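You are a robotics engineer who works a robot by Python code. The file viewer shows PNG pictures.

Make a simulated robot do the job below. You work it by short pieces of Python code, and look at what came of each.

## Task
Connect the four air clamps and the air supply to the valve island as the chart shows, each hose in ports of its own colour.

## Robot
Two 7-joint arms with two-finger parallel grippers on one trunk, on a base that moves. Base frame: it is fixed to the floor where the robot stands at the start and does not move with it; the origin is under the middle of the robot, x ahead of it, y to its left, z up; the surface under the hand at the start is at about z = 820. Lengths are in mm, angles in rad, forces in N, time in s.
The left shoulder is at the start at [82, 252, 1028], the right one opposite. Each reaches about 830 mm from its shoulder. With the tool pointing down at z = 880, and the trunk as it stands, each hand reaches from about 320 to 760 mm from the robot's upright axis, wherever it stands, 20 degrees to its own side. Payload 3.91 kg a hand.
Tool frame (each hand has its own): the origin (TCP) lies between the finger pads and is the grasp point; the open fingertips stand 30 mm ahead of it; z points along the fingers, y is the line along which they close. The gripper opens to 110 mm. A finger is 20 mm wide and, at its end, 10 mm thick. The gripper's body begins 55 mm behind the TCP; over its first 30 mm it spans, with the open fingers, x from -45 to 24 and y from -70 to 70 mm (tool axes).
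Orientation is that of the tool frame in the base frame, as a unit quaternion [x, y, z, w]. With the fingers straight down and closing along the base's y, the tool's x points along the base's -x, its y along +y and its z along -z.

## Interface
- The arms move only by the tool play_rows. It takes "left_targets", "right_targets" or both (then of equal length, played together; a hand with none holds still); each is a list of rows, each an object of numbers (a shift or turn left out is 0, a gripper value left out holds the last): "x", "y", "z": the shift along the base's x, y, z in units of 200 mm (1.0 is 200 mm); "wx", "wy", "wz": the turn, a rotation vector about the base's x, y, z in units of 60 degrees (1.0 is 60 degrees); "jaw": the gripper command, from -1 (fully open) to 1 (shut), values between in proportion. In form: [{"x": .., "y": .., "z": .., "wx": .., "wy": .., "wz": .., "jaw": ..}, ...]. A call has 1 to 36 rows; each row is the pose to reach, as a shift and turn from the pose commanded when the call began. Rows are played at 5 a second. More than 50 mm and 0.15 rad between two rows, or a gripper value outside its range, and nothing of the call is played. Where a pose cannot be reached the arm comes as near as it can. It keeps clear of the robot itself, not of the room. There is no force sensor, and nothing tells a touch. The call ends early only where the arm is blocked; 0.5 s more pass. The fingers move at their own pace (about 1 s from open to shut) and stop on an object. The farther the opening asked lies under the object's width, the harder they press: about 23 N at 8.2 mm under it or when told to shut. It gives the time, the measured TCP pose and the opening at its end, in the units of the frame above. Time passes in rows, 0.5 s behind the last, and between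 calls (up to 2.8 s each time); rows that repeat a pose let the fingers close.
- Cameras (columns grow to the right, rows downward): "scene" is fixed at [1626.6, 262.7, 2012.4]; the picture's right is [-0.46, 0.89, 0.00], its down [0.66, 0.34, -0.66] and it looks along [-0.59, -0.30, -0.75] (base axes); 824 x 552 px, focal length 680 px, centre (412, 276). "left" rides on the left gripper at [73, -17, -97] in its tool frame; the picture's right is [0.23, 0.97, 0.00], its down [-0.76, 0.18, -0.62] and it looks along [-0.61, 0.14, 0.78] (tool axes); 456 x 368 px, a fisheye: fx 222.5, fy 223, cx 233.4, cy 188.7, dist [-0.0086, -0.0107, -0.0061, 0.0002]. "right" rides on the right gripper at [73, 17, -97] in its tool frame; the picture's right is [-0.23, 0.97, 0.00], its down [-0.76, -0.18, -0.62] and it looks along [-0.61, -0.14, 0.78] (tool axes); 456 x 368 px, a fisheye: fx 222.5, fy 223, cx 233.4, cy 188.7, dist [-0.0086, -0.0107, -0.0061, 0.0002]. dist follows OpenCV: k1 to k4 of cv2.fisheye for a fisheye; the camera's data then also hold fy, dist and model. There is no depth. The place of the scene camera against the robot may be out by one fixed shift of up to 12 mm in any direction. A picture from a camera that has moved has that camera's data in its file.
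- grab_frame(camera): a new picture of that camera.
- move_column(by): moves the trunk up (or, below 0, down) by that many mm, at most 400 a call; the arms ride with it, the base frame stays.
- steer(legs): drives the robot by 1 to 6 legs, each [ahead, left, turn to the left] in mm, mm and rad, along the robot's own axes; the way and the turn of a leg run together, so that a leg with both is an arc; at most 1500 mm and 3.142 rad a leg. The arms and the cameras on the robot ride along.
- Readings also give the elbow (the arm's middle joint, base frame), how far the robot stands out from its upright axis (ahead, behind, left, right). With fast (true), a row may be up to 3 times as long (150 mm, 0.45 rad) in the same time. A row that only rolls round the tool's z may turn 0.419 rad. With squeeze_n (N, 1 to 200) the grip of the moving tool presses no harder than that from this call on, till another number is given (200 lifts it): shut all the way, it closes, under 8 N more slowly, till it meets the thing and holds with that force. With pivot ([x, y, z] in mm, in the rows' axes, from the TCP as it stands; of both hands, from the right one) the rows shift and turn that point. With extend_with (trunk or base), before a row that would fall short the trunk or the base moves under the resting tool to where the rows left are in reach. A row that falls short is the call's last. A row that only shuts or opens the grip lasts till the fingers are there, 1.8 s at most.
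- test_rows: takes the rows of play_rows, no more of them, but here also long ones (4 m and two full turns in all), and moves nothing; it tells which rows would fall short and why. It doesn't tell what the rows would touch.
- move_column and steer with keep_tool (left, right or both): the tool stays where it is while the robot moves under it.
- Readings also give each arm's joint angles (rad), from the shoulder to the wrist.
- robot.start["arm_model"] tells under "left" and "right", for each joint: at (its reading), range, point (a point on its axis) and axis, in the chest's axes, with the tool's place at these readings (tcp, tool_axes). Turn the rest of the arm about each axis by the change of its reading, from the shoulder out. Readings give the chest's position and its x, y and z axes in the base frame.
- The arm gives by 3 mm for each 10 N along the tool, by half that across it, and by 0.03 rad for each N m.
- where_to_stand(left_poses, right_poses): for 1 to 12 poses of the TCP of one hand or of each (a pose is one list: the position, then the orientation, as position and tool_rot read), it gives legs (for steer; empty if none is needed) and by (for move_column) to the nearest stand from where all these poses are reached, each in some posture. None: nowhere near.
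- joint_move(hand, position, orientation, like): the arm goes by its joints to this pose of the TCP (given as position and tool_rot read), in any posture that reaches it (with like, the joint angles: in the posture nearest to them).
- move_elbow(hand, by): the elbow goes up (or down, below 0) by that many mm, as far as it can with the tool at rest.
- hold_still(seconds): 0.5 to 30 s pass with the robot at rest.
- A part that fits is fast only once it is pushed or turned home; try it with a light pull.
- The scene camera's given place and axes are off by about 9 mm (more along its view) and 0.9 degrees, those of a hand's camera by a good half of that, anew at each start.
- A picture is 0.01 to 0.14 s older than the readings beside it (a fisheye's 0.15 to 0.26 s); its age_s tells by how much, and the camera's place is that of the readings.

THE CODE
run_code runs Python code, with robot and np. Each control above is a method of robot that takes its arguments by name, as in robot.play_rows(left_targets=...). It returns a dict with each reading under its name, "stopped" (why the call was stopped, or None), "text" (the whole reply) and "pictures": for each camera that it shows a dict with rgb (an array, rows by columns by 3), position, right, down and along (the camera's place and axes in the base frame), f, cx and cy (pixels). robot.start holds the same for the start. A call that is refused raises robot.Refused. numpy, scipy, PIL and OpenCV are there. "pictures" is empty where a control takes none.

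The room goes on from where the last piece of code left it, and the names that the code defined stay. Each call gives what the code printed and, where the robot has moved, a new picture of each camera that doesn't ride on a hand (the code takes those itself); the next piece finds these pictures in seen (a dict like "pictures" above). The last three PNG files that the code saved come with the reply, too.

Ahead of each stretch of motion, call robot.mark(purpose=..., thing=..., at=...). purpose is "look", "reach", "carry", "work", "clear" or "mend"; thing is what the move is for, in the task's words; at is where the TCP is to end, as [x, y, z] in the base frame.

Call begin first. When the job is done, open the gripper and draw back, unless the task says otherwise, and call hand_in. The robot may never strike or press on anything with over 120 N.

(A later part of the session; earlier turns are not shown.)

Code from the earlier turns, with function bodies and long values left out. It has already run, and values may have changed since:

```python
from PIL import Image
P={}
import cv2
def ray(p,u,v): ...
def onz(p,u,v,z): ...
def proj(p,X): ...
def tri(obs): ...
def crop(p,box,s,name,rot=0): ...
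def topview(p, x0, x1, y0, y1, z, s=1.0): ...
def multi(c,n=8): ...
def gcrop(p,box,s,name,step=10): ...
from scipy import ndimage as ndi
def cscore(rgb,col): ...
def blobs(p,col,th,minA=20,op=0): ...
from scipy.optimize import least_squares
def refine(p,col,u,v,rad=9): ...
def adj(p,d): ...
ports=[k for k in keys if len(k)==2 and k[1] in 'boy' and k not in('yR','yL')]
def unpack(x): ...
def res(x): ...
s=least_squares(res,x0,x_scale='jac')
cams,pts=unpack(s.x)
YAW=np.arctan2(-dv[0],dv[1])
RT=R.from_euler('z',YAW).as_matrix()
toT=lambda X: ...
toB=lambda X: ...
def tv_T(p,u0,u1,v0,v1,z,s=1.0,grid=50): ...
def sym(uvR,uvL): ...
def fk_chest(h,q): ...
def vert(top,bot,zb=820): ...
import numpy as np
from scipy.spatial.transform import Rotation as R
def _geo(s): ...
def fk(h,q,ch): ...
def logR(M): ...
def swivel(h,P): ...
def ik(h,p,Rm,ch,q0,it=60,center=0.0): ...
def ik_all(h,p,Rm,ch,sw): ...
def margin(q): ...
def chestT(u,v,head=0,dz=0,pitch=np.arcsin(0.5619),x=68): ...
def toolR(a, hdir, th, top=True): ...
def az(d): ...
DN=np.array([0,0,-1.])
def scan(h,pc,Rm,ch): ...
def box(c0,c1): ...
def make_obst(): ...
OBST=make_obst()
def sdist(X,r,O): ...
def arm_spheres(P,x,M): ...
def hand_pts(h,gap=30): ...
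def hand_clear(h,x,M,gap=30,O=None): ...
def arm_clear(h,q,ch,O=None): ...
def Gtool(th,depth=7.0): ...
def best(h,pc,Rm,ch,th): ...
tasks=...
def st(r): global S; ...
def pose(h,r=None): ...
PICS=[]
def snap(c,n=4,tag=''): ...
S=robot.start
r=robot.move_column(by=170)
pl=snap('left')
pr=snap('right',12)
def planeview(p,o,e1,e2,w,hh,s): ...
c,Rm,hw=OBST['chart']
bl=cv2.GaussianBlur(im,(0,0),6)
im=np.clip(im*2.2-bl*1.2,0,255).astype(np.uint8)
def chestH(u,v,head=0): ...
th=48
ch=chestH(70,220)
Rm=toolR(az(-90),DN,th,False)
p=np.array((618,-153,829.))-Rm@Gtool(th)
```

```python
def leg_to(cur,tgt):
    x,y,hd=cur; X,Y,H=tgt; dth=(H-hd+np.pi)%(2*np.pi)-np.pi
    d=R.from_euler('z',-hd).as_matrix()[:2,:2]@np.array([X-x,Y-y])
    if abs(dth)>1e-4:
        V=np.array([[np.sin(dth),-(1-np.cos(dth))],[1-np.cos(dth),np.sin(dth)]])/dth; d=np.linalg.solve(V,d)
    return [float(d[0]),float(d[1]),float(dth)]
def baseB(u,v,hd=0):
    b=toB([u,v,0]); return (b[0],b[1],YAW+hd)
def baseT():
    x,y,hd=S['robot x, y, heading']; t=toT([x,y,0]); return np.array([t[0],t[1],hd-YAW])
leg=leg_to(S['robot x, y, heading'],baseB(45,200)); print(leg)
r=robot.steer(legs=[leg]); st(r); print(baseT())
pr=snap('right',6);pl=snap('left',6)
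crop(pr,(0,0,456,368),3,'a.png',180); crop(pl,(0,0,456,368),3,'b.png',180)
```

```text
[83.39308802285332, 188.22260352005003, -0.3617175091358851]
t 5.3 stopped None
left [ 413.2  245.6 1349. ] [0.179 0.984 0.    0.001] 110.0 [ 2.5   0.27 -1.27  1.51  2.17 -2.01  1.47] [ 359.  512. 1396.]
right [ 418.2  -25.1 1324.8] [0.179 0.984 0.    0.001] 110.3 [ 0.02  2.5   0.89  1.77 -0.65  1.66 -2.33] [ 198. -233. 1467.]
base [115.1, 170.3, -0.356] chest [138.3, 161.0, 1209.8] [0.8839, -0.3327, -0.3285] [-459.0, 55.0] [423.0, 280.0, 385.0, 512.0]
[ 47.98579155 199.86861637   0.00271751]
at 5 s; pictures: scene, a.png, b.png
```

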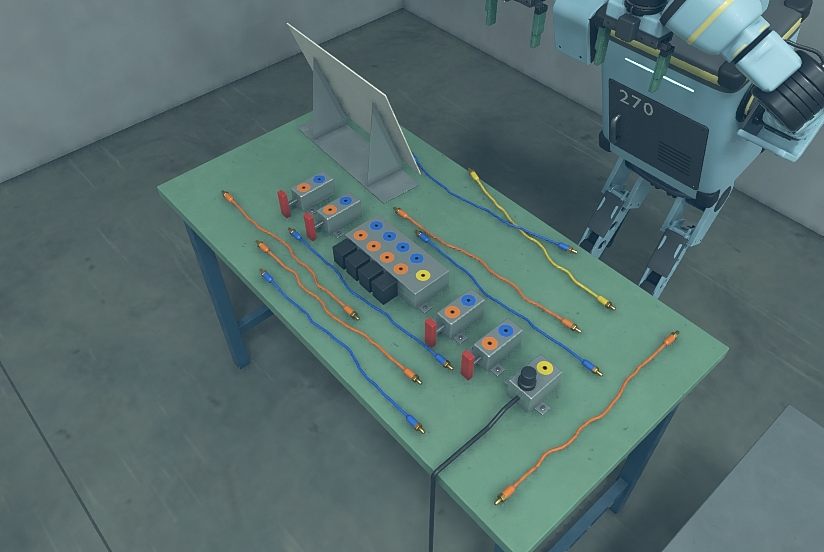

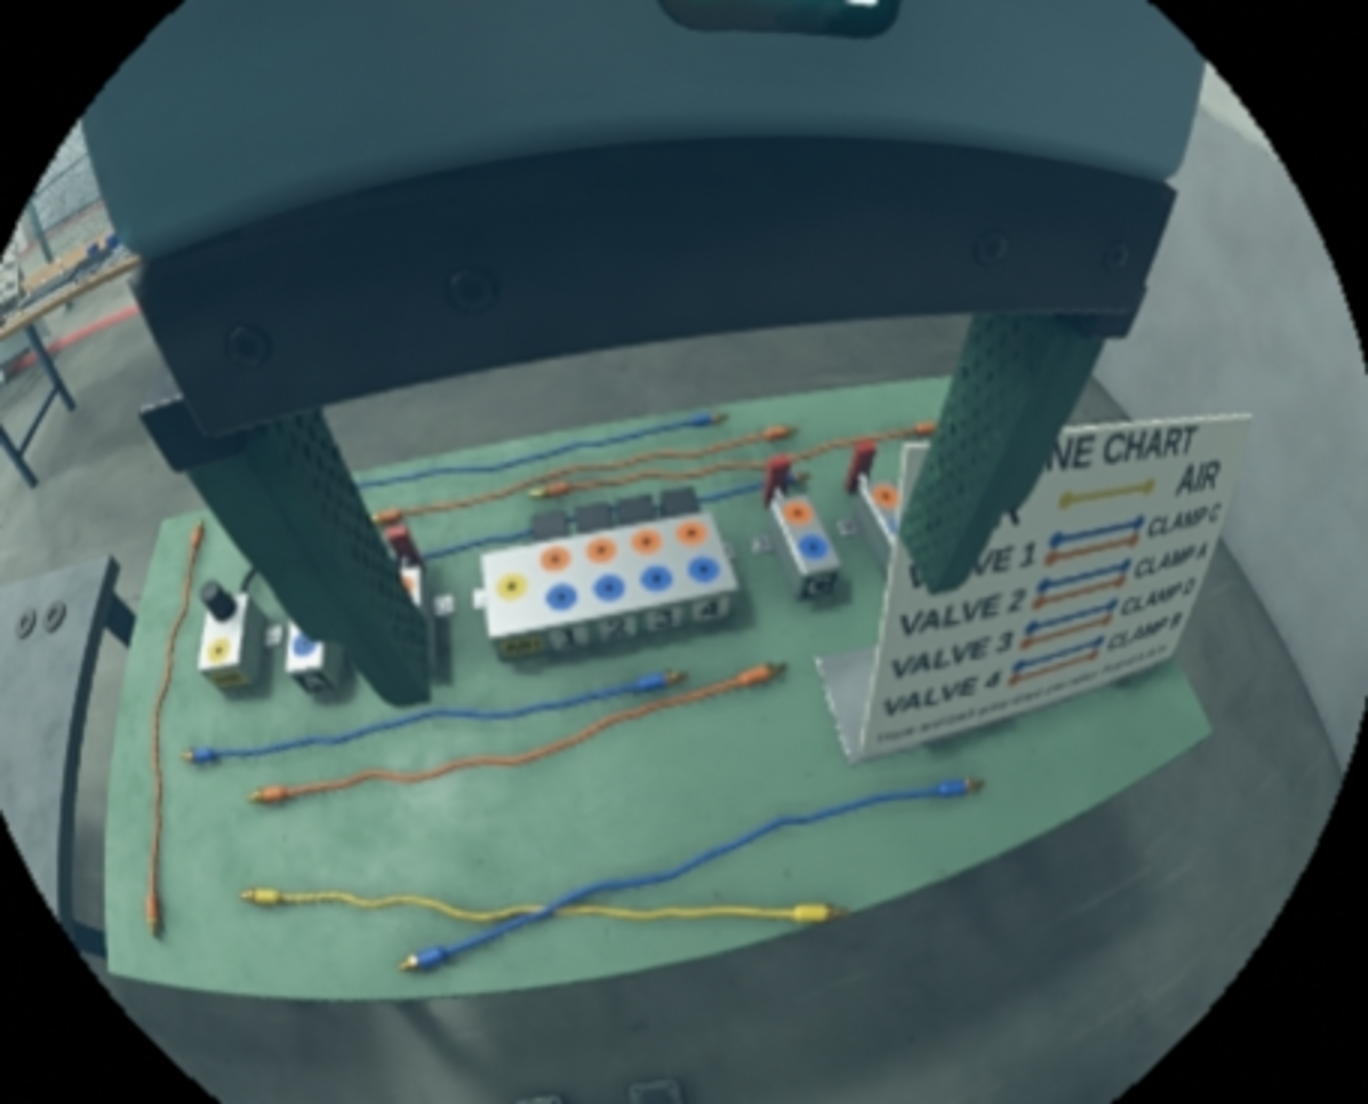

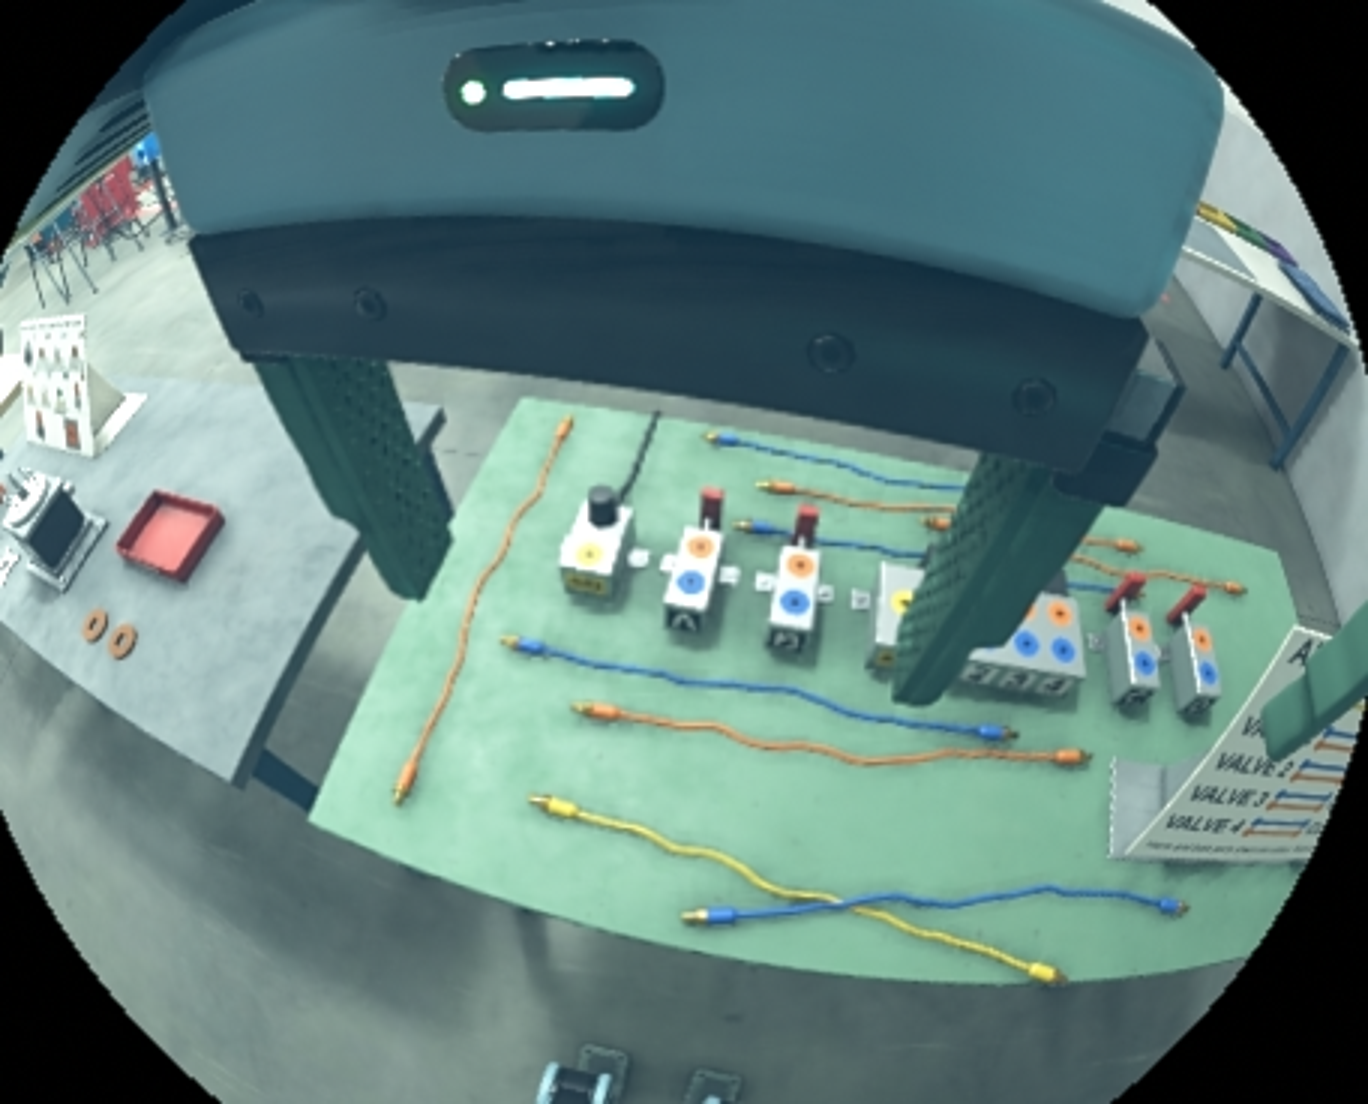

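```python
vis=r'''
def camfix(p,d):
    """d: shift and turn in the camera's own axes; result is in TABLE axes"""
    A=np.stack([p['right'],p['down'],p['along']],1); U,_,Vt=np.linalg.svd(A); A=RT.T@(U@Vt)
    q=dict(p); q['position']=toT(p['position'])+A@d[:3]; A=A@R.from_rotvec(d[3:6]).as_matrix()
    q['right'],q['down'],q['along']=A.T
    if len(d)>6:
        q['f']=p['f']*(1+d[6])
        if 'fy' in p: q['fy']=p['fy']*(1+d[6])
    return q
def cam(p):
    q=camfix(p,CAL[p['cam']]); return q
def samp(img,uv):
    uv=np.asarray(uv); return ndi.map_coordinates(img,[uv[...,1],uv[...,0]],order=1,mode='nearest')
def fit_disc(q,X,col,R0=17.0,iters=3,search=6,dbg=False):
    s=cscore(q['rgb'],col); lum=q['rgb'].astype(float).mean(2); X=np.array(X,float)
    H,W=s.shape; c=proj(q,X)
    if not(6<c[0]<W-6 and 6<c[1]<H-6): return None
    ang=np.linspace(0,2*np.pi,72,endpoint=False); dirs=np.stack([np.cos(ang),np.sin(ang),0*ang],1)
    for it in range(iters):
        rr=np.arange(R0-search-3,R0+search+0.01,0.25)
        G=X+dirs[:,None]*rr[None,:,None]; uv=proj(q,G.reshape(-1,3)).reshape(72,-1,2)
        v=samp(s,uv); l=samp(lum,uv)
        hi=np.percentile(v[:,:8].max(1),75)
        if hi<25: return None
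        pts=[]
        lo_all=np.median(v[:,-1]); lref=np.percentile(l[:,-4],70)
        for i in range(72):
            vi=v[i]; h=vi[:12].max(); lo=vi[-4:].mean()
            if h<0.75*hi or lo>lo_all+0.25*(hi-lo_all): continue
            m=(h+lo)/2; j0=int(vi[:12].argmax()); k=np.nonzero(vi[j0:]<m)[0]
            if not len(k): continue
            j=j0+k[0]
            if j==0 or l[i,min(j+8,len(rr)-1)]<0.6*lref: continue
            r_=rr[j-1]+0.25*(vi[j-1]-m)/(vi[j-1]-vi[j]); pts.append((X+dirs[i]*r_)[:2])
        if len(pts)<30: return None
        pts=np.array(pts)
        f=least_squares(lambda x:np.linalg.norm(pts-x[:2],axis=1)-x[2],[X[0],X[1],R0],loss='cauchy',f_scale=0.4)
        X=np.array([f.x[0],f.x[1],X[2]]); search=max(4,search-2)
    inl=np.abs(f.fun)<0.8
    return dict(X=X,r=f.x[2],n=int(inl.sum()),sd=float(np.std(f.fun[inl])) if inl.any() else 9,uv=proj(q,X))
'''
open('vis.py','w').write(vis); exec(vis)
CAL={}
for c in P:
    A=np.stack([P[c]['right'],P[c]['down'],P[c]['along']],1); i=['scene','left','right'].index(c)
    CAL[c]=np.r_[A.T@s.x[6*i:6*i+3],A.T@s.x[6*i+3:6*i+6],0] if hasattr(s,'x') else None
PORT={k:toT(pts[k]) for k in ports}
print(CAL)
for i,p in enumerate(PICS):
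    q=cam(p); out=[]
    for k,X in PORT.items():
        f=fit_disc(q,X,k[1])
        if f: out.append(f"{k}:{f['X'][0]-X[0]:.1f},{f['X'][1]-X[1]:.1f} r{f['r']:.1f} n{f['n']}")
    print(i,p['cam'],p['S']['clock'],' | '.join(out))
```

```text
{'scene': array([-9.99673738, -8.34699455, -2.57449527, -0.00371149, -0.00955287, -0.00150061,  0.        ]), 'left': array([-0.76768658, -0.5233172 , -2.96651656,  0.00642285,  0.00288784, -0.00377224,  0.        ]), 'right': array([ 3.16967035, -0.91289422,  3.16800233, -0.00261249,  0.00066097,  0.00385281,  0.        ])}
0 scene 0.0 Db:-0.1,-0.2 r15.7 n72 | Cb:-0.0,-0.0 r15.7 n72 | 4b:-0.2,-0.1 r15.7 n72 | 3b:-0.1,-0.1 r15.7 n72 | 2b:-0.1,-0.2 r15.7 n72 | 1b:-0.1,-0.1 r15.7 n72 | Bb:0.1,0.3 r15.9 n72 | Ab:-0.0,-0.1 r15.8 n72 | Do:-0.1,-0.2 r15.8 n72 | Co:-0.2,-0.2 r15.8 n72 | 4o:-0.1,-0.1 r15.8 n72 | 3o:-0.1,-0.2 r15.8 n72 | 2o:-0.1,-0.0 r15.8 n72 | 1o:-0.1,-0.0 r15.8 n72 | Bo:0.0,0.0 r15.9 n72 | Ao:-0.1,-0.1 r15.9 n72 | Iy:-0.1,-0.2 r16.0 n72 | Sy:-0.0,-0.1 r16.1 n72
1 left 0.0 Cb:0.3,0.0 r15.5 n68 | 4b:0.3,0.1 r15.7 n72 | 3b:0.3,0.1 r15.6 n72 | 2b:0.3,0.2 r15.5 n72 | 1b:0.6,-0.5 r15.4 n24 | Bb:0.2,-0.5 r14.7 n62 | Co:0.3,-0.8 r15.5 n68 | 4o:0.4,-0.0 r15.6 n72 | 3o:0.4,-0.1 r15.6 n72 | 2o:0.8,0.4 r15.8 n58
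2 right 0.0 4b:0.4,-0.1 r15.4 n72 | 3b:0.4,0.1 r15.3 n72 | 2b:0.4,0.1 r15.4 n72 | 1b:0.3,0.2 r15.3 n72 | Bb:0.2,0.3 r15.2 n72 | Co:-0.0,-0.8 r15.9 n44 | 4o:0.4,-0.1 r15.6 n72 | 3o:0.5,0.0 r15.5 n72 | 2o:0.4,0.2 r15.6 n72 | 1o:0.4,0.1 r15.5 n71 | Bo:0.5,0.0 r15.6 n72 | Iy:0.3,0.1 r15.6 n72
3 right 2.7 Cb:-2.2,-1.5 r15.5 n72 | 4b:-2.2,-1.8 r15.3 n72 | 3b:-2.2,-1.9 r15.3 n72 | 2b:-2.3,-2.0 r15.2 n72 | 1b:-2.3,-2.2 r15.2 n72 | Bb:-2.0,-2.9 r15.3 n72 | Co:-2.7,-1.6 r15.6 n72 | 4o:-2.6,-1.8 r15.4 n72 | 3o:-2.6,-2.1 r15.4 n72 | 2o:-2.3,-2.0 r15.4 n72 | 1o:-2.2,-2.4 r15.4 n72 | Bo:-2.1,-3.0 r15.5 n72 | Iy:-2.2,-2.5 r15.5 n72
4 left 2.7 Db:0.1,-1.1 r15.5 n72 | Cb:-0.0,-1.5 r15.5 n72 | 4b:0.2,-1.4 r15.4 n72 | 3b:0.6,-1.4 r15.5 n72 | 2b:0.4,-1.7 r15.4 n72 | Bb:1.0,-2.5 r14.2 n66 | Ab:1.1,-4.0 r13.8 n70 | Do:0.0,-2.3 r15.6 n72 | Co:-0.1,-1.9 r15.4 n72 | 4o:0.2,-1.7 r15.3 n72 | 3o:0.3,-1.8 r15.5 n72 | 2o:0.3,-1.5 r15.6 n64 | Bo:0.7,-3.2 r14.4 n71 | Ao:1.0,-3.6 r13.8 n67 | Sy:1.8,-4.0 r14.5 n64
5 right 2.7 Cb:-2.2,-1.4 r15.5 n72 | 4b:-2.3,-1.7 r15.3 n72 | 3b:-2.2,-1.9 r15.3 n72 | 2b:-2.2,-2.0 r15.2 n72 | 1b:-2.4,-2.2 r15.2 n72 | Bb:-2.0,-3.0 r15.2 n72 | Co:-2.7,-1.7 r15.6 n72 | 4o:-2.6,-1.8 r15.4 n72 | 3o:-2.6,-2.1 r15.4 n72 | 2o:-2.4,-2.0 r15.3 n72 | 1o:-2.3,-2.5 r15.4 n72 | Bo:-1.8,-2.9 r15.5 n72 | Iy:-2.2,-2.5 r15.5 n72
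6 left 2.7 Db:0.1,-1.3 r15.4 n72 | Cb:-0.0,-1.5 r15.5 n72 | 4b:0.2,-1.3 r15.4 n72 | 3b:0.6,-1.5 r15.5 n72 | 2b:0.4,-1.7 r15.4 n72 | Bb:1.0,-2.5 r14.7 n69 | Ab:0.9,-4.0 r14.4 n72 | Do:0.0,-2.3 r15.6 n72 | Co:-0.1,-1.9 r15.4 n72 | 4o:0.1,-1.8 r15.4 n72 | 3o:0.2,-1.7 r15.4 n72 | 2o:0.3,-1.5 r15.6 n64 | Bo:0.7,-3.1 r14.9 n72 | Ao:0.6,-3.9 r14.5 n72 | Sy:1.2,-4.6 r14.9 n72
7 right 5.3 Cb:-0.1,0.3 r15.5 n72 | 4b:-0.8,0.3 r15.5 n72 | 3b:-0.6,0.4 r15.4 n72 | 2b:-0.7,0.1 r15.3 n72 | 1b:-0.9,-0.0 r15.3 n72 | Ab:-1.0,-2.5 r15.5 n45 | Do:-0.3,0.2 r15.6 n72 | Co:-0.7,0.2 r15.6 n72 | 4o:-1.1,0.4 r15.5 n72 | 3o:-1.0,0.2 r15.5 n72 | 2o:-1.2,0.0 r15.4 n72 | 1o:-1.1,0.1 r15.4 n72 | Iy:-1.1,-0.4 r15.6 n72 | Sy:-1.4,-2.2 r15.7 n72
8 left 5.3 Db:1.3,-2.3 r15.4 n59 | Cb:1.3,-2.0 r15.5 n71 | 4b:1.0,-1.5 r15.5 n72 | 3b:1.1,-1.5 r15.5 n72 | Bb:0.7,-1.8 r15.2 n72 | Ab:0.5,-3.0 r14.6 n68 | Do:1.3,-2.9 r15.5 n64 | Co:0.9,-2.2 r15.6 n72 | 4o:0.9,-1.9 r15.6 n72 | Bo:0.2,-2.4 r15.1 n72 | Ao:-0.2,-3.1 r14.5 n72 | Iy:0.4,-2.4 r16.1 n34 | Sy:-0.3,-4.4 r14.6 n72
at 5 s; pictures: none, as the robot has not moved
```

```python
ba=r'''
DOBS={}
def collect(i,R0=16.0,minn=52,skip=()):
    p=PICS[i]; q=cam(p); o={}
    for k,X in PORT.items():
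        if k in skip: continue
        d=X-q['position']; d/=np.linalg.norm(d)
        if d@q['along']<0.5 or -d[2]<0.3: continue
        f=fit_disc(q,X,k[1],R0)
        if f and f['n']>=minn and abs(f['r']-15.7)<1.0 and np.linalg.norm(f['X']-X)<7: o[k]=(f['uv'],0.15 if f['n']>68 else 0.4)
    DOBS[i]=o; return o
def run_ba(grid=True,verbose=True,pn=(0.35,0.0008),focal=0.003):
    global CAL,PORT,PN
    ks=list(PORT); ids=[i for i in DOBS if DOBS[i]]; cs=['scene','left','right']; hid=[i for i in ids if PICS[i]['cam']!='scene']
    def un(x):
        cal={c:x[7*j:7*j+7] for j,c in enumerate(cs)}; z=x[21]; pt={k:np.array([x[22+2*j],x[23+2*j],z]) for j,k in enumerate(ks)}
        o=22+2*len(ks); return cal,pt,{i:x[o+6*j:o+6*j+6] for j,i in enumerate(hid)}
    base={i:camfix(PICS[i],np.zeros(6)) for i in ids}
    def cf(i,d):
        q=dict(base[i]); A=np.stack([q['right'],q['down'],q['along']],1); q['position']=q['position']+A@d[:3]; A=A@R.from_rotvec(d[3:6]).as_matrix(); q['right'],q['down'],q['along']=A.T
        q['f']=q['f']*(1+d[6])
        if 'fy' in q: q['fy']=q['fy']*(1+d[6])
        return q
    def res(x,split=False):
        cal,pt,nz=un(x); r=[]; per={}
        for i in ids:
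            d=cal[PICS[i]['cam']].copy()
            if i in nz: d[:6]+=nz[i]
            kk=list(DOBS[i]); e=np.atleast_2d(proj(cf(i,d),[pt[k] for k in kk]))-np.array([DOBS[i][k][0] for k in kk]); per[i]=e
            r.append((e/np.array([DOBS[i][k][1] for k in kk])[:,None]).ravel())
        if split: return per
        r.append(cal['scene']/[9,9,9,.01,.01,.01,focal])
        for c in cs[1:]: r.append(cal[c]/[3.5,3.5,3.5,.006,.006,.006,focal])
        for i in nz: r.append(nz[i]/np.repeat(pn,3))
        if grid:
            D=lambda a,b,L:(np.linalg.norm(pt[a]-pt[b])-L)/0.05
            r.append([D(n+'b',n+'o',48) for n in '1234ABCD']+[D(a+c,b+c,48) for c in 'bo' for a,b in ('12','23','34')])
            e=pt['Ab']+pt['Ao']-pt['Db']-pt['Do']; e/=np.linalg.norm(e); n_=np.array([e[1],-e[0],0])
            for c in 'bo':
                m=np.mean([pt[n+c]@n_ for n in '1234ABCD']); r.append([(pt[n+c]@n_-m)/0.08 for n in '1234ABCD'])
            r.append([((pt[n+'b']-pt[n+'o'])@e)/0.08 for n in '1234ABCD'])
        return np.concatenate(r)
    x0=np.r_[np.concatenate([CAL[c] for c in cs]),PORT['1b'][2],np.concatenate([PORT[k][:2] for k in ks]),np.zeros(6*len(hid))]
    f=least_squares(res,x0,x_scale='jac',loss='soft_l1',f_scale=1.5,max_nfev=30)
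    CAL,PORT,PN=un(f.x); CAL={c:v.copy() for c,v in CAL.items()}
    sd=np.sqrt(np.diag(np.linalg.inv(f.jac.T@f.jac)))
    if verbose:
        print('cost',round(f.cost,1),len(f.fun))
        for j,c in enumerate(cs): print(c,CAL[c][:3].round(2),CAL[c][3:].round(4),'sd',sd[7*j:7*j+3].round(2),sd[7*j+3:7*j+7].round(4))
        print({k:v[:2].round(1).tolist() for k,v in PORT.items()},'z',f.x[21].round(2),'sd',sd[21:24].round(2))
        per=res(f.x,True)
        print(' '.join(f"{i}{PICS[i]['cam'][0]}:{len(per[i])}/{np.sqrt((per[i]**2).mean()):.2f}"+(f"/{np.linalg.norm(PN[i][:3]):.1f},{1000*np.linalg.norm(PN[i][3:]):.1f}" if i in PN else '') for i in ids))
'''
open('ba.py','w').write(ba); exec(ba)
for i in (0,1,2,5,6,7,8): collect(i)
run_ba(False); run_ba(True)
```

```text
cost 13.3 217
scene [-11.13  -7.5    5.86] [-0.0017 -0.0097 -0.0001  0.0011] sd [8.18 6.27 6.83] [0.0038 0.0049 0.004  0.0029]
left [-3.23 -0.06 -3.42] [ 0.006   0.0043 -0.0017 -0.0001] sd [2.7  2.58 3.1 ] [0.0032 0.0041 0.0033 0.0026]
right [1.39 0.53 4.04] [-0.0027  0.0017  0.0063  0.0004] sd [2.08 2.42 3.14] [0.0029 0.0031 0.0033 0.0026]
{'Db': [723.1, -358.5], 'Cb': [723.4, -248.7], '4b': [723.7, -129.8], '3b': [723.9, -81.8], '2b': [723.9, -33.9], '1b': [724.0, 14.0], 'Bb': [724.3, 180.9], 'Ab': [724.7, 290.9], 'Do': [771.1, -358.7], 'Co': [771.4, -249.0], '4o': [771.7, -130.0], '3o': [771.7, -82.1], '2o': [771.9, -34.2], '1o': [772.0, 13.7], 'Bo': [772.5, 180.7], 'Ao': [772.7, 290.7], 'Iy': [748.1, 61.8], 'Sy': [734.9, 405.8]} z 877.69 sd [3.73 2.34 2.35]
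0s:18/0.02 1l:8/0.06/0.2,0.9 2r:11/0.03/0.3,1.0 5r:12/0.04/0.4,1.7 6l:10/0.04/0.1,0.6 7r:13/0.04/0.2,0.7 8l:8/0.04/0.1,0.6
cost 14.2 255
scene [-10.92  -5.35   5.2 ] [-0.0007 -0.0098 -0.0002  0.0012] sd [7.18 5.36 5.37] [0.0033 0.0043 0.0038 0.0029]
left [-3.08 -0.02 -3.61] [ 0.006   0.0048 -0.0013 -0.0002] sd [2.46 2.52 3.06] [0.0031 0.004  0.0033 0.0025]
right [1.41 0.44 3.91] [-0.0025  0.0018  0.0066  0.0005] sd [2.04 2.37 3.09] [0.0027 0.003  0.0033 0.0026]
{'Db': [723.3, -358.8], 'Cb': [723.6, -248.9], '4b': [723.9, -129.8], '3b': [724.0, -81.8], '2b': [724.2, -33.8], '1b': [724.3, 14.2], 'Bb': [724.7, 181.3], 'Ab': [725.1, 291.3], 'Do': [771.3, -358.9], 'Co': [771.6, -249.0], '4o': [771.9, -130.0], '3o': [772.0, -82.0], '2o': [772.2, -34.0], '1o': [772.3, 14.0], 'Bo': [772.7, 181.1], 'Ao': [773.1, 291.1], 'Iy': [748.4, 62.1], 'Sy': [735.2, 406.3]} z 877.09 sd [3.37 2.17 2.03]
0s:18/0.02 1l:8/0.06/0.2,0.7 2r:11/0.04/0.3,1.1 5r:12/0.05/0.4,1.7 6l:10/0.04/0.1,0.6 7r:13/0.04/0.1,0.7 8l:8/0.04/0.1,0.6
at 5 s; pictures: none, as the robot has not moved
```

```python
mot=r'''
from scipy.interpolate import PchipInterpolator
HS=('left','right')
def poseT(h,r=None):
    p,M=pose(h,r); return toT(p),RT.T@M
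def chest(r=None):
    r=r or S; A=np.array(r['chest axes']).T; U,_,Vt=np.linalg.svd(A); return toT(r['chest position']),RT.T@(U@Vt)
def sync(h):
    CMD[h]=poseT(h)
def jaw(g): return float(np.clip(1-2*g/110,-1,1))
def make_path(keys,knots=None,vmax=42,wmax=0.125,nmin=3,ease=0.3):
    """keys: {hand:[(p,M,gap),...]} after the commanded pose"""
    n=len(next(iter(keys.values()))); F={}
    if knots is None:
        L=np.zeros(n)
        for h,ks in keys.items():
            pr=[CMD[h]]+[k[:2] for k in ks]
            L=np.maximum(L,[max(np.linalg.norm(b[0]-a[0])/vmax,np.linalg.norm(logR(b[1]@a[1].T))/wmax,0.3) for a,b in zip(pr,pr[1:])])
        knots=np.r_[0,np.cumsum(L)]
    knots=np.array(knots,float)/knots[-1]
    for h,ks in keys.items():
        p0,M0=CMD[h]; Y=[np.r_[p0,0,0,0,GAP[h]]]
        for p,M,g in ks:
            rv=R.from_matrix(M@M0.T).as_rotvec(); a=np.linalg.norm(rv)
            if a>2.0:
                alt=rv*(1-2*np.pi/a)
                if np.linalg.norm(alt-Y[-1][3:6])<np.linalg.norm(rv-Y[-1][3:6]): rv=alt
            Y.append(np.r_[p,rv,Y[-1][6] if g is None else g])
        F[h]=PchipInterpolator(knots,np.array(Y))
    for N in range(nmin,200):
        t=(np.arange(N)+.5)/N; w=np.minimum(1,np.minimum(t,1-t)/ease+0.15) if ease else np.ones(N); s=np.r_[0,np.cumsum(w)]/w.sum(); ok=True; out={}
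        for h in keys:
            Y=F[h](np.clip(s,0,1)); Rs=R.from_rotvec(Y[:,3:6])
            if np.linalg.norm(np.diff(Y[:,:3],axis=0),axis=1).max()>vmax or (Rs[1:]*Rs[:-1].inv()).magnitude().max()>wmax: ok=False;break
            out[h]=[(y[:3],r_.as_matrix()@CMD[h][1],y[6]) for y,r_ in zip(Y[1:],Rs[1:])]
        if ok: return out
def to_rows(h,seq):
    p0,M0=CMD[h]; rows=[]
    for p,M,g in seq:
        d=toB(p-p0)/200; w=toB(R.from_matrix(M@M0.T).as_rotvec())/(np.pi/3)
        rows.append(dict(x=float(d[0]),y=float(d[1]),z=float(d[2]),wx=float(w[0]),wy=float(w[1]),wz=float(w[2]),jaw=jaw(g)))
    return rows
def check(path,verbose=True,O=None):
    ch=chest(); Q={h:np.array(S[h+'_joint angles']) for h in HS}; N=len(next(iter(path.values()))); rep={h:[(1e9,),(1e9,),9,0] for h in path}; aa=1e9
    for i in range(N):
        sp={}
        for h in HS:
            g=GAP[h]
            if h in path:
                p,M,g=path[h][i]; Q[h],e=ik(h,p,M,ch,Q[h],center=0.02); r_=rep[h]
                a=arm_clear(h,Q[h],ch,O); b=hand_clear(h,p,M,max(g,17),O)
                if a[0]<r_[0][0]: r_[0]=(round(a[0]),a[1],a[2],i)
                if b[0]<r_[1][0]: r_[1]=(round(b[0]),b[1],b[2],i)
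                r_[2]=min(r_[2],margin(Q[h])); r_[3]=max(r_[3],e)
            x,M,Pp,A=fk(h,Q[h],ch); X,r1=arm_spheres(Pp,x,M); X2,r2=hand_pts(h,max(g,17)); sp[h]=(np.r_[X,X2@M.T+x],np.r_[r1,r2])
        d=np.linalg.norm(sp['left'][0][:,None]-sp['right'][0][None],axis=2)-sp['left'][1][:,None]-sp['right'][1][None]; aa=min(aa,d.min())
    if verbose:
        for h in path: print(h,'rows',N,'arm',rep[h][0],'hand',rep[h][1],'margin %.2f err %.3f'%(rep[h][2],rep[h][3]),Q[h].round(2),'sw %.0f'%swivel(h,fk(h,Q[h],ch)[2]))
        print('arm-arm',round(aa))
        if N<=36: print(robot.test_rows(**{h+'_targets':to_rows(h,path[h]) for h in path})['text'])
    return rep
def play(path,quiet=False,**kw):
    global S
    N=len(next(iter(path.values()))); 
    for a in range(0,N,36):
        sub={h:path[h][a:a+36] for h in path}
        r=robot.play_rows(**{h+'_targets':to_rows(h,sub[h]) for h in sub},**kw)
        for h in sub: CMD[h]=(np.array(sub[h][-1][0]),np.array(sub[h][-1][1])); GAP[h]=sub[h][-1][2]
        S=r
        if r['stopped']: print('STOPPED',r['text']); break
    extra=[l for l in r['text'].split('\n') if l.split(':')[0] not in ('clock','left_position','left_tool_rot','left_finger_gap','left_joint angles','left_elbow','right_position','right_tool_rot','right_finger_gap','right_joint angles','right_elbow','trunk travel left (down, up)','robot x, y, heading','stands out','chest position','chest axes')]
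    if extra: print(extra)
    if not quiet: rep()
    return r
def rep():
    ch=chest()
    for h in HS:
        p,M=poseT(h); q=np.array(S[h+'_joint angles'])
        print(h,'p',p.round(1),'err',(p-CMD[h][0]).round(1),(1000*logR(M@CMD[h][1].T)).round(),'gap',S[h+'_finger_gap'],'q',q.round(2),'sw %.0f'%swivel(h,fk(h,q,ch)[2]),'clr %.0f %s'%arm_clear(h,q,ch)[:2])
    print('t',S['clock'],'chest',ch[0].round(1))
def mark(purpose,thing,p): robot.mark(purpose=purpose,thing=thing,at=toB(p).round().tolist())
'''
open('mot.py','w').write(mot); exec(mot)
CMD={};GAP={'left':110,'right':110}
for h in HS: sync(h)
TH=48
def pickpose(c,a,th=None,up=0,depth=7.0):
    th=th or TH; M=toolR(az(a),DN,th,False); return np.array(c,float)+[0,0,up]-M@Gtool(th,depth),M
ch=chest()
pR,MR=pickpose((618,-153,829),-89,up=110)
for sw in (80,95,110):
  for q in ik_all('right',pR,MR,ch,sw):
    if q[5]<0:
        q0=np.array(S['right_joint angles']); cl=[];ps=[]
        for t in np.linspace(0,1,21):
            qq=q0+(q-q0)*t; x,M,Pp,A=fk('right',qq,ch); ps.append(x); cl.append(min(arm_clear('right',qq,ch)[0],hand_clear('right',x,M,110)[0]))
        print(sw,q.round(2),np.round(min(cl)),np.round(ps[::4]).tolist())
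```

```text
95 [ 1.79  0.57 -1.69  1.36  0.99 -1.89 -0.82] -38.0 [[419.0, -24.0, 1326.0], [505.0, -141.0, 1402.0], [578.0, -363.0, 1375.0], [658.0, -434.0, 1146.0], [683.0, -273.0, 956.0], [618.0, -140.0, 961.0]]
110 [ 1.97  0.53 -1.99  1.36  1.21 -1.74 -0.74] -45.0 [[419.0, -24.0, 1326.0], [498.0, -149.0, 1394.0], [579.0, -360.0, 1348.0], [675.0, -387.0, 1112.0], [690.0, -216.0, 937.0], [618.0, -140.0, 961.0]]
at 5 s; pictures: none, as the robot has not moved
```

```python
q0=np.array(S['right_joint angles']); x0=fk('right',q0,ch)[0]
qL=np.array(S['left_joint angles']); xl,Ml,Pl,_=fk('left',qL,ch); XL,rL=arm_spheres(Pl,xl,Ml); a_,b_=hand_pts('left',110); XL=np.r_[XL,a_@Ml.T+xl]; rL=np.r_[rL,b_]
res_=[]
for u in (480,560,640):
 for v in (-60,0,60):
  for z in (1100,1180,1260):
   for a,th_ in ((-89,48),(-60,48),(-30,48),(-60,25),(-30,25),(0,25)):
    M=toolR(az(a),DN,th_,False)
    for roll in (0,45,90):
     M2=M@R.from_euler('z',roll,degrees=True).as_matrix(); p=np.array([u,v,z],float)
     for sw in (85,110):
      for q in ik_all('right',p,M2,ch,sw):
        if q[5]<-0.3 and q[1]<1.5 and margin(q)>0.15:
            ps=np.array([fk('right',q0+(q-q0)*t,ch)[0] for t in np.linspace(0,1,9)])
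            d=p-x0; tt=np.clip((ps-x0)@d/(d@d),0,1); dev=np.linalg.norm(ps-x0-tt[:,None]*d,axis=1).max()
            res_.append((dev,np.linalg.norm(np.diff(ps,axis=0),axis=1).sum(),ps[:,1].min(),ps[:,2].min(),u,v,z,a,th_,roll,sw,q))
res_.sort(key=lambda r:r[0]); print(len(res_))
for r_ in res_[:25]: print(np.round(r_[:11]),r_[11].round(2))
```

```text
267
[ 176.  490. -187. 1180.  560.  -60. 1180.    0.   25.    0.  110.] [ 2.71  1.01 -2.28  2.35  0.66 -1.09 -1.49]
[ 176.  490. -187. 1180.  560.  -60. 1180.    0.   25.   45.  110.] [ 2.71  1.01 -2.28  2.35  0.66 -1.09 -0.7 ]
[ 176.  490. -187. 1180.  560.  -60. 1180.    0.   25.   90.  110.] [ 2.71  1.01 -2.28  2.35  0.66 -1.09  0.08]
[ 184.  536. -177. 1100.  560.    0. 1100.    0.   25.    0.  110.] [ 2.32  0.83 -2.12  2.35  0.41 -1.31 -1.29]
[ 184.  536. -177. 1100.  560.    0. 1100.    0.   25.   90.  110.] [ 2.32  0.83 -2.12  2.35  0.41 -1.31  0.28]
[ 184.  536. -177. 1100.  560.    0. 1100.    0.   25.   45.  110.] [ 2.32  0.83 -2.12  2.35  0.41 -1.31 -0.51]
[ 187.  523. -177. 1180.  560.    0. 1180.    0.   25.   45.  110.] [ 2.53  0.85 -2.05  2.34  0.68 -1.27 -0.63]
[ 187.  523. -177. 1180.  560.    0. 1180.    0.   25.   90.  110.] [ 2.53  0.85 -2.05  2.34  0.68 -1.27  0.15]
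[ 187.  523. -177. 1180.  560.    0. 1180.    0.   25.    0.  110.] [ 2.53  0.85 -2.05  2.34  0.68 -1.27 -1.42]
[ 200.  587. -178. 1180.  560.   60. 1180.    0.   25.    0.  110.] [ 2.41  0.67 -1.91  2.28  0.71 -1.41 -1.36]
[ 200.  587. -178. 1180.  560.   60. 1180.    0.   25.   45.  110.] [ 2.41  0.67 -1.91  2.28  0.71 -1.41 -0.58]
[ 200.  587. -178. 1180.  560.   60. 1180.    0.   25.   90.  110.] [ 2.41  0.67 -1.91  2.28  0.71 -1.41  0.21]
[ 200.  502. -199. 1180.  560.  -60. 1180.    0.   25.   90.   85.] [ 1.93  1.11 -1.38  2.35  0.64 -1.35 -0.27]
[ 200.  502. -199. 1180.  560.  -60. 1180.    0.   25.    0.   85.] [ 1.93  1.11 -1.38  2.35  0.64 -1.35 -1.84]
[ 200.  502. -199. 1180.  560.  -60. 1180.    0.   25.   45.   85.] [ 1.93  1.11 -1.38  2.35  0.64 -1.35 -1.05]
[ 201.  599. -174. 1100.  560.   60. 1100.    0.   25.   90.  110.] [ 2.24  0.64 -2.01  2.3   0.47 -1.44  0.33]
[ 201.  599. -174. 1100.  560.   60. 1100.    0.   25.    0.  110.] [ 2.24  0.64 -2.01  2.3   0.47 -1.44 -1.24]
[ 201.  599. -174. 1100.  560.   60. 1100.    0.   25.   45.  110.] [ 2.24  0.64 -2.01  2.3   0.47 -1.44 -0.46]
[ 201.  540. -181. 1100.  560.    0. 1100.    0.   25.    0.   85.] [ 1.72  0.92 -1.45  2.35  0.35 -1.47 -1.69]
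[ 201.  540. -181. 1100.  560.    0. 1100.    0.   25.   45.   85.] [ 1.72  0.92 -1.45  2.35  0.35 -1.47 -0.9 ]
[ 201.  540. -181. 1100.  560.    0. 1100.    0.   25.   90.   85.] [ 1.72  0.92 -1.45  2.35  0.35 -1.47 -0.12]
[ 204.  570. -227. 1100.  640.  -60. 1100.    0.   25.   90.  110.] [ 2.32  0.91 -2.16  2.08  0.42 -0.99  0.13]
[ 204.  570. -227. 1100.  640.  -60. 1100.    0.   25.    0.  110.] [ 2.32  0.91 -2.16  2.08  0.42 -0.99 -1.44]
[ 204.  570. -227. 1100.  640.  -60. 1100.    0.   25.   45.  110.] [ 2.32  0.91 -2.16  2.08  0.42 -0.99 -0.65]
[ 209.  558. -226. 1180.  640.  -60. 1180.    0.   25.   90.  110.] [ 2.53  0.9  -2.16  2.06  0.67 -0.97 -0.01]
at 5 s; pictures: none, as the robot has not moved
```

```python
M2=toolR(az(-10),DN,30,False)@R.from_euler('z',45,degrees=True).as_matrix(); p=np.array([565,-25,1140.])
q=[q for q in ik_all('right',p,M2,ch,108) if q[5]<0 and q[1]<1.5][0]; print(q.round(2))
cl=[];ps=[];aa=[]
for t in np.linspace(0,1,21):
    qq=q0+(q-q0)*t; x,M,Pp,A=fk('right',qq,ch); ps.append(x); cl.append(min(arm_clear('right',qq,ch)[0],hand_clear('right',x,M,110)[0]))
    X,r1=arm_spheres(Pp,x,M); a_,b_=hand_pts('right',110); X=np.r_[X,a_@M.T+x]; r1=np.r_[r1,b_]
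    aa.append((np.linalg.norm(X[:,None]-XL[None],axis=2)-r1[:,None]-rL[None]).min())
print(min(cl),min(aa),np.round(ps[::2]).tolist())
if min(cl)>50 and min(aa)>30:
    mark('reach','orange hose',pickpose((618,-153,829),-89)[0])
    r=robot.joint_move(hand='right',position=toB(p).tolist(),orientation=R.from_matrix(RT@M2).as_quat().tolist(),like=q.tolist()); st(r); print(r['text'])
    CMD['right']=(p,M2); rep()
    pr=snap('right'); crop(pr,(0,0,456,368),2,'a.png',180)
```

```text
[ 2.4   0.84 -2.01  2.3   0.71 -1.41 -0.58]
89.57198963758961 128.38773949930203 [[419.0, -24.0, 1326.0], [432.0, -61.0, 1341.0], [449.0, -101.0, 1363.0], [470.0, -144.0, 1380.0], [498.0, -182.0, 1380.0], [535.0, -196.0, 1358.0], [576.0, -174.0, 1319.0], [606.0, -117.0, 1272.0], [612.0, -52.0, 1221.0], [595.0, -13.0, 1171.0], [565.0, -25.0, 1140.0]]
t 11.5 stopped None
left [ 412.9  245.3 1349.2] [0.179 0.984 0.    0.001] 110.0 [ 2.49  0.27 -1.27  1.51  2.17 -2.    1.46] [ 361.  512. 1398.]
right [ 564.7  -25.6 1140.3] [ 0.684 -0.53   0.497 -0.066] 110.3 [ 2.34  0.85 -1.96  2.3   0.69 -1.43 -0.6 ] [ 311. -287. 1297.]
base [115.2, 170.4, -0.356] chest [137.8, 160.6, 1210.2] [0.8854, -0.3333, -0.3239] [-459.0, 55.0] [574.0, 280.0, 385.0, 557.0]
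clock: 11.5
left_position: [472.7, 84.7, 1349.2]
left_tool_rot: [0.179, 0.984, 0.0, 0.001]
left_finger_gap: 110.0
left_joint angles: [2.494, 0.272, -1.271, 1.508, 2.173, -2.005, 1.464]
left_elbow: [517.8, 352.4, 1398.3]
right_position: [519.8, -222.2, 1140.3]
right_tool_rot: [0.684, -0.53, 0.497, -0.066]
right_finger_gap: 110.3
right_joint angles: [2.344, 0.852, -1.96, 2.297, 0.693, -1.431, -0.604]
right_elbow: [190.5, -378.1, 1297.0]
trunk travel left (down, up): [-459.0, 55.0]
robot x, y, heading: [115.2, 170.4, -0.356]
stands out: [574.0, 280.0, 385.0, 557.0]
chest position: [137.8, 160.6, 1210.2]
chest axes: [[0.8854, -0.3333, -0.3239], [0.3523, 0.9359, 0.0], [0.3031, -0.1142, 0.9461]]
left p [ 412.9  245.3 1349.2] err [-0.3 -0.3  0.2] [0. 0. 0.] gap 110.0 q [ 2.49  0.27 -1.27  1.51  2.17 -2.    1.46] sw 95 clr 427 table
right p [ 564.7  -25.6 1140.3] err [-0.3 -0.6  0.3] [ 4. -4.  3.] gap 110.3 q [ 2.34  0.85 -1.96  2.3   0.69 -1.43 -0.6 ] sw 106 clr 208 chart
t 11.5 chest [  72.6  198.8 1210.2]
at 12 s; pictures: scene, a.png
```

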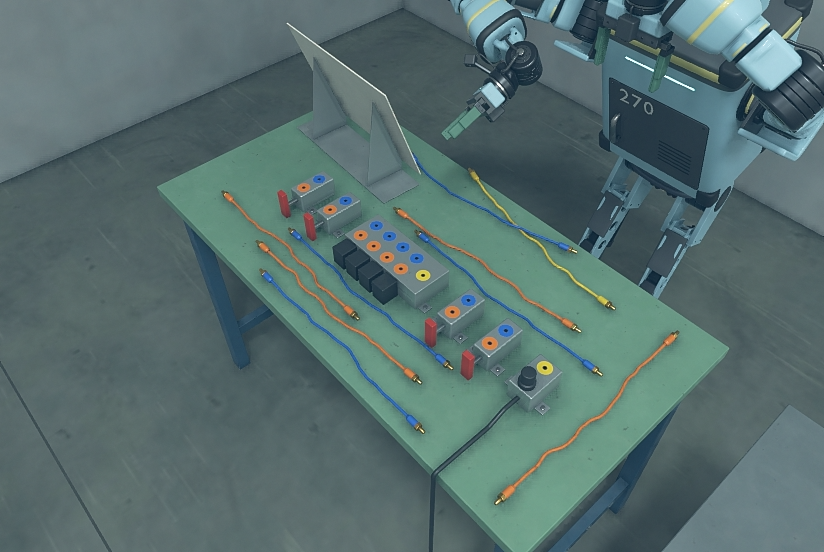

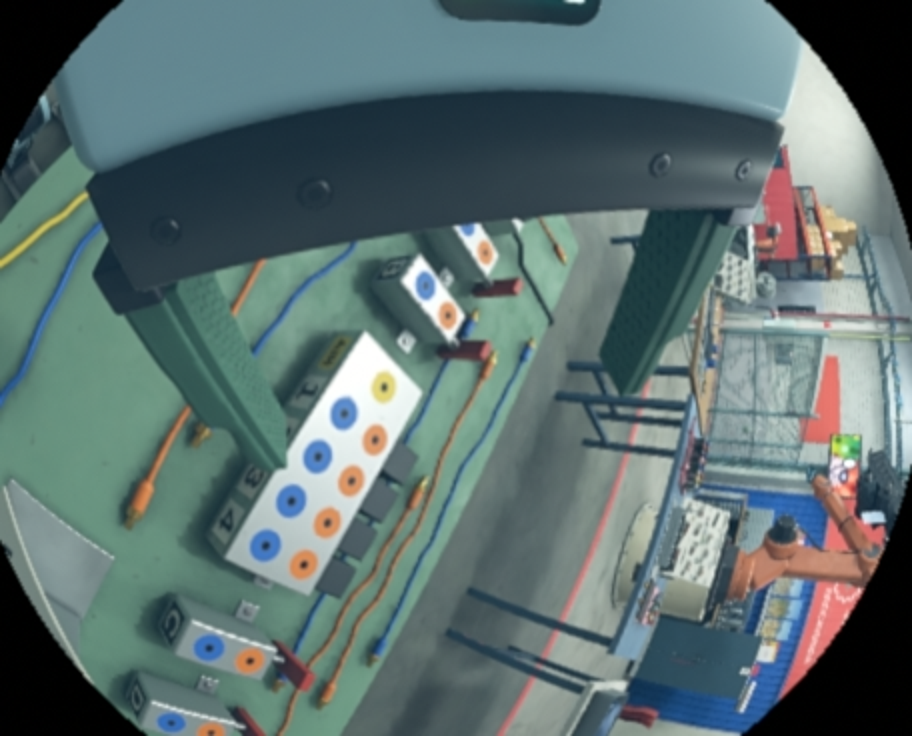

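```python
collect(len(PICS)-1); run_ba()
pL,ML=pickpose((578.5,346,829),92,up=70); pR,MR=pickpose((618,-154,829),-89,up=70)
path=make_path({'left':[(pL,ML,42)],'right':[(pR,MR,42)]}); check(path)
```

```text
cost 14.2 255
scene [-10.92  -5.35   5.2 ] [-0.0007 -0.0098 -0.0002  0.0012] sd [7.18 5.36 5.37] [0.0033 0.0043 0.0038 0.0029]
left [-3.08 -0.02 -3.61] [ 0.006   0.0048 -0.0013 -0.0002] sd [2.46 2.52 3.06] [0.0031 0.004  0.0033 0.0025]
right [1.41 0.44 3.91] [-0.0025  0.0018  0.0066  0.0005] sd [2.04 2.37 3.09] [0.0027 0.003  0.0033 0.0026]
{'Db': [723.3, -358.8], 'Cb': [723.6, -248.9], '4b': [723.9, -129.8], '3b': [724.0, -81.8], '2b': [724.2, -33.8], '1b': [724.3, 14.2], 'Bb': [724.7, 181.3], 'Ab': [725.1, 291.3], 'Do': [771.3, -358.9], 'Co': [771.6, -249.0], '4o': [771.9, -130.0], '3o': [772.0, -82.0], '2o': [772.2, -34.0], '1o': [772.3, 14.0], 'Bo': [772.7, 181.1], 'Ao': [773.1, 291.1], 'Iy': [748.4, 62.1], 'Sy': [735.2, 406.3]} z 877.09 sd [3.37 2.17 2.03]
0s:18/0.02 1l:8/0.06/0.2,0.7 2r:11/0.04/0.3,1.1 5r:12/0.05/0.4,1.7 6l:10/0.04/0.1,0.6 7r:13/0.04/0.1,0.7 8l:8/0.04/0.1,0.6
left rows 18 arm (150, 'clB', 10, 17) hand (83, 'clA', 56, 17) margin 0.00 err 0.000 [ 1.87  0.06 -2.01  1.17  1.42 -1.82 -0.42] sw 111
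right rows 18 arm (75, 'chart', 6, 17) hand (58, 'island', 69, 17) margin 0.23 err 0.000 [ 1.89  0.5  -2.02  1.31  1.18 -1.68 -0.72] sw 111
arm-arm 117
every row is in reach
at 12 s; pictures: scene
```

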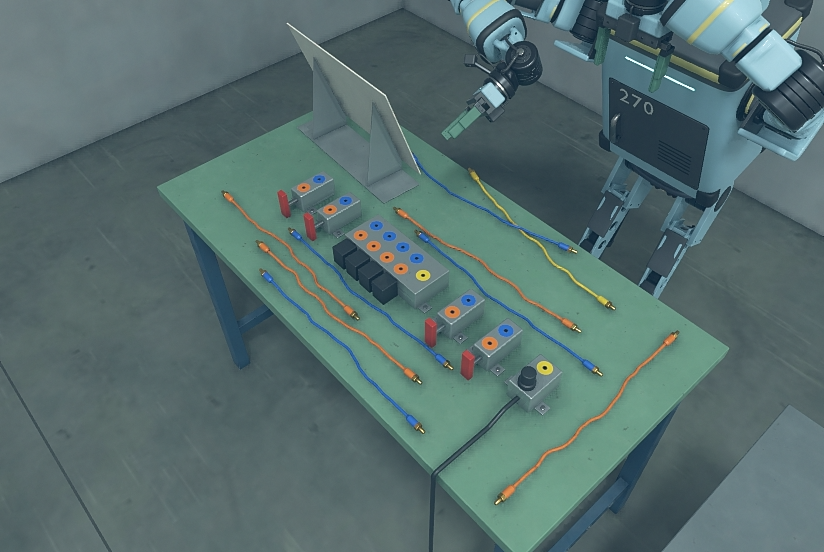

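```python
play(path)
pl=snap('left',6);pr=snap('right',6)
def two(a,b,name='a.png',box=(0,0,456,368),s=2,rot=180):
    ims=[]
    for p in (a,b):
        im=Image.fromarray(p['rgb']).crop(box); im=im.resize((im.width*s,im.height*s),Image.BICUBIC).rotate(rot); ims.append(np.array(im))
    Image.fromarray(np.hstack(ims)).save(name)
two(pl,pr)
q=cam(PICS[9])
for k,X in PORT.items():
    f=fit_disc(q,X,k[1],16,search=9)
    if f: print(k,(f['X']-X).round(1),round(f['r'],1),f['n'])
```

```text
["left joints allow a turn about the tool's z of: [2.443, -3.316]", "right joints allow a turn about the tool's z of: [3.84, -2.269]"]
left p [578.7 333.1 920.9] err [-0.3  0.4 -0.1] [ 2. -1. -2.] gap 42.1 q [ 1.97  0.   -2.18  1.17  1.59 -1.71 -0.42] sw 123 clr 149 clB
right p [ 617.2 -141.9  921. ] err [-0.6 -1.2  0. ] [ 2. -6.  3.] gap 41.9 q [ 1.93  0.49 -2.07  1.32  1.22 -1.64 -0.7 ] sw 114 clr 76 chart
t 15.7 chest [  72.7  198.8 1209.7]
Cb [-7.2  7.1  0. ] 15.6 72
4b [-7.4  6.7  0. ] 15.4 72
3b [-7.6  6.5  0. ] 15.3 72
2b [-7.6  6.4  0. ] 15.3 72
1b [-7.8  6.2  0. ] 15.2 72
Bb [-8.   4.8  0. ] 15.1 72
Co [-7.2  7.   0. ] 15.7 72
4o [-7.5  6.8  0. ] 15.5 72
3o [-7.5  6.7  0. ] 15.5 72
2o [-7.7  6.4  0. ] 15.3 72
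1o [-7.8  6.2  0. ] 15.3 72
Bo [-8.1  4.8  0. ] 15.4 72
Ao [-8.1  3.6  0. ] 15.4 67
Iy [-7.8  5.9  0. ] 15.3 72
at 16 s; pictures: scene, a.png
```

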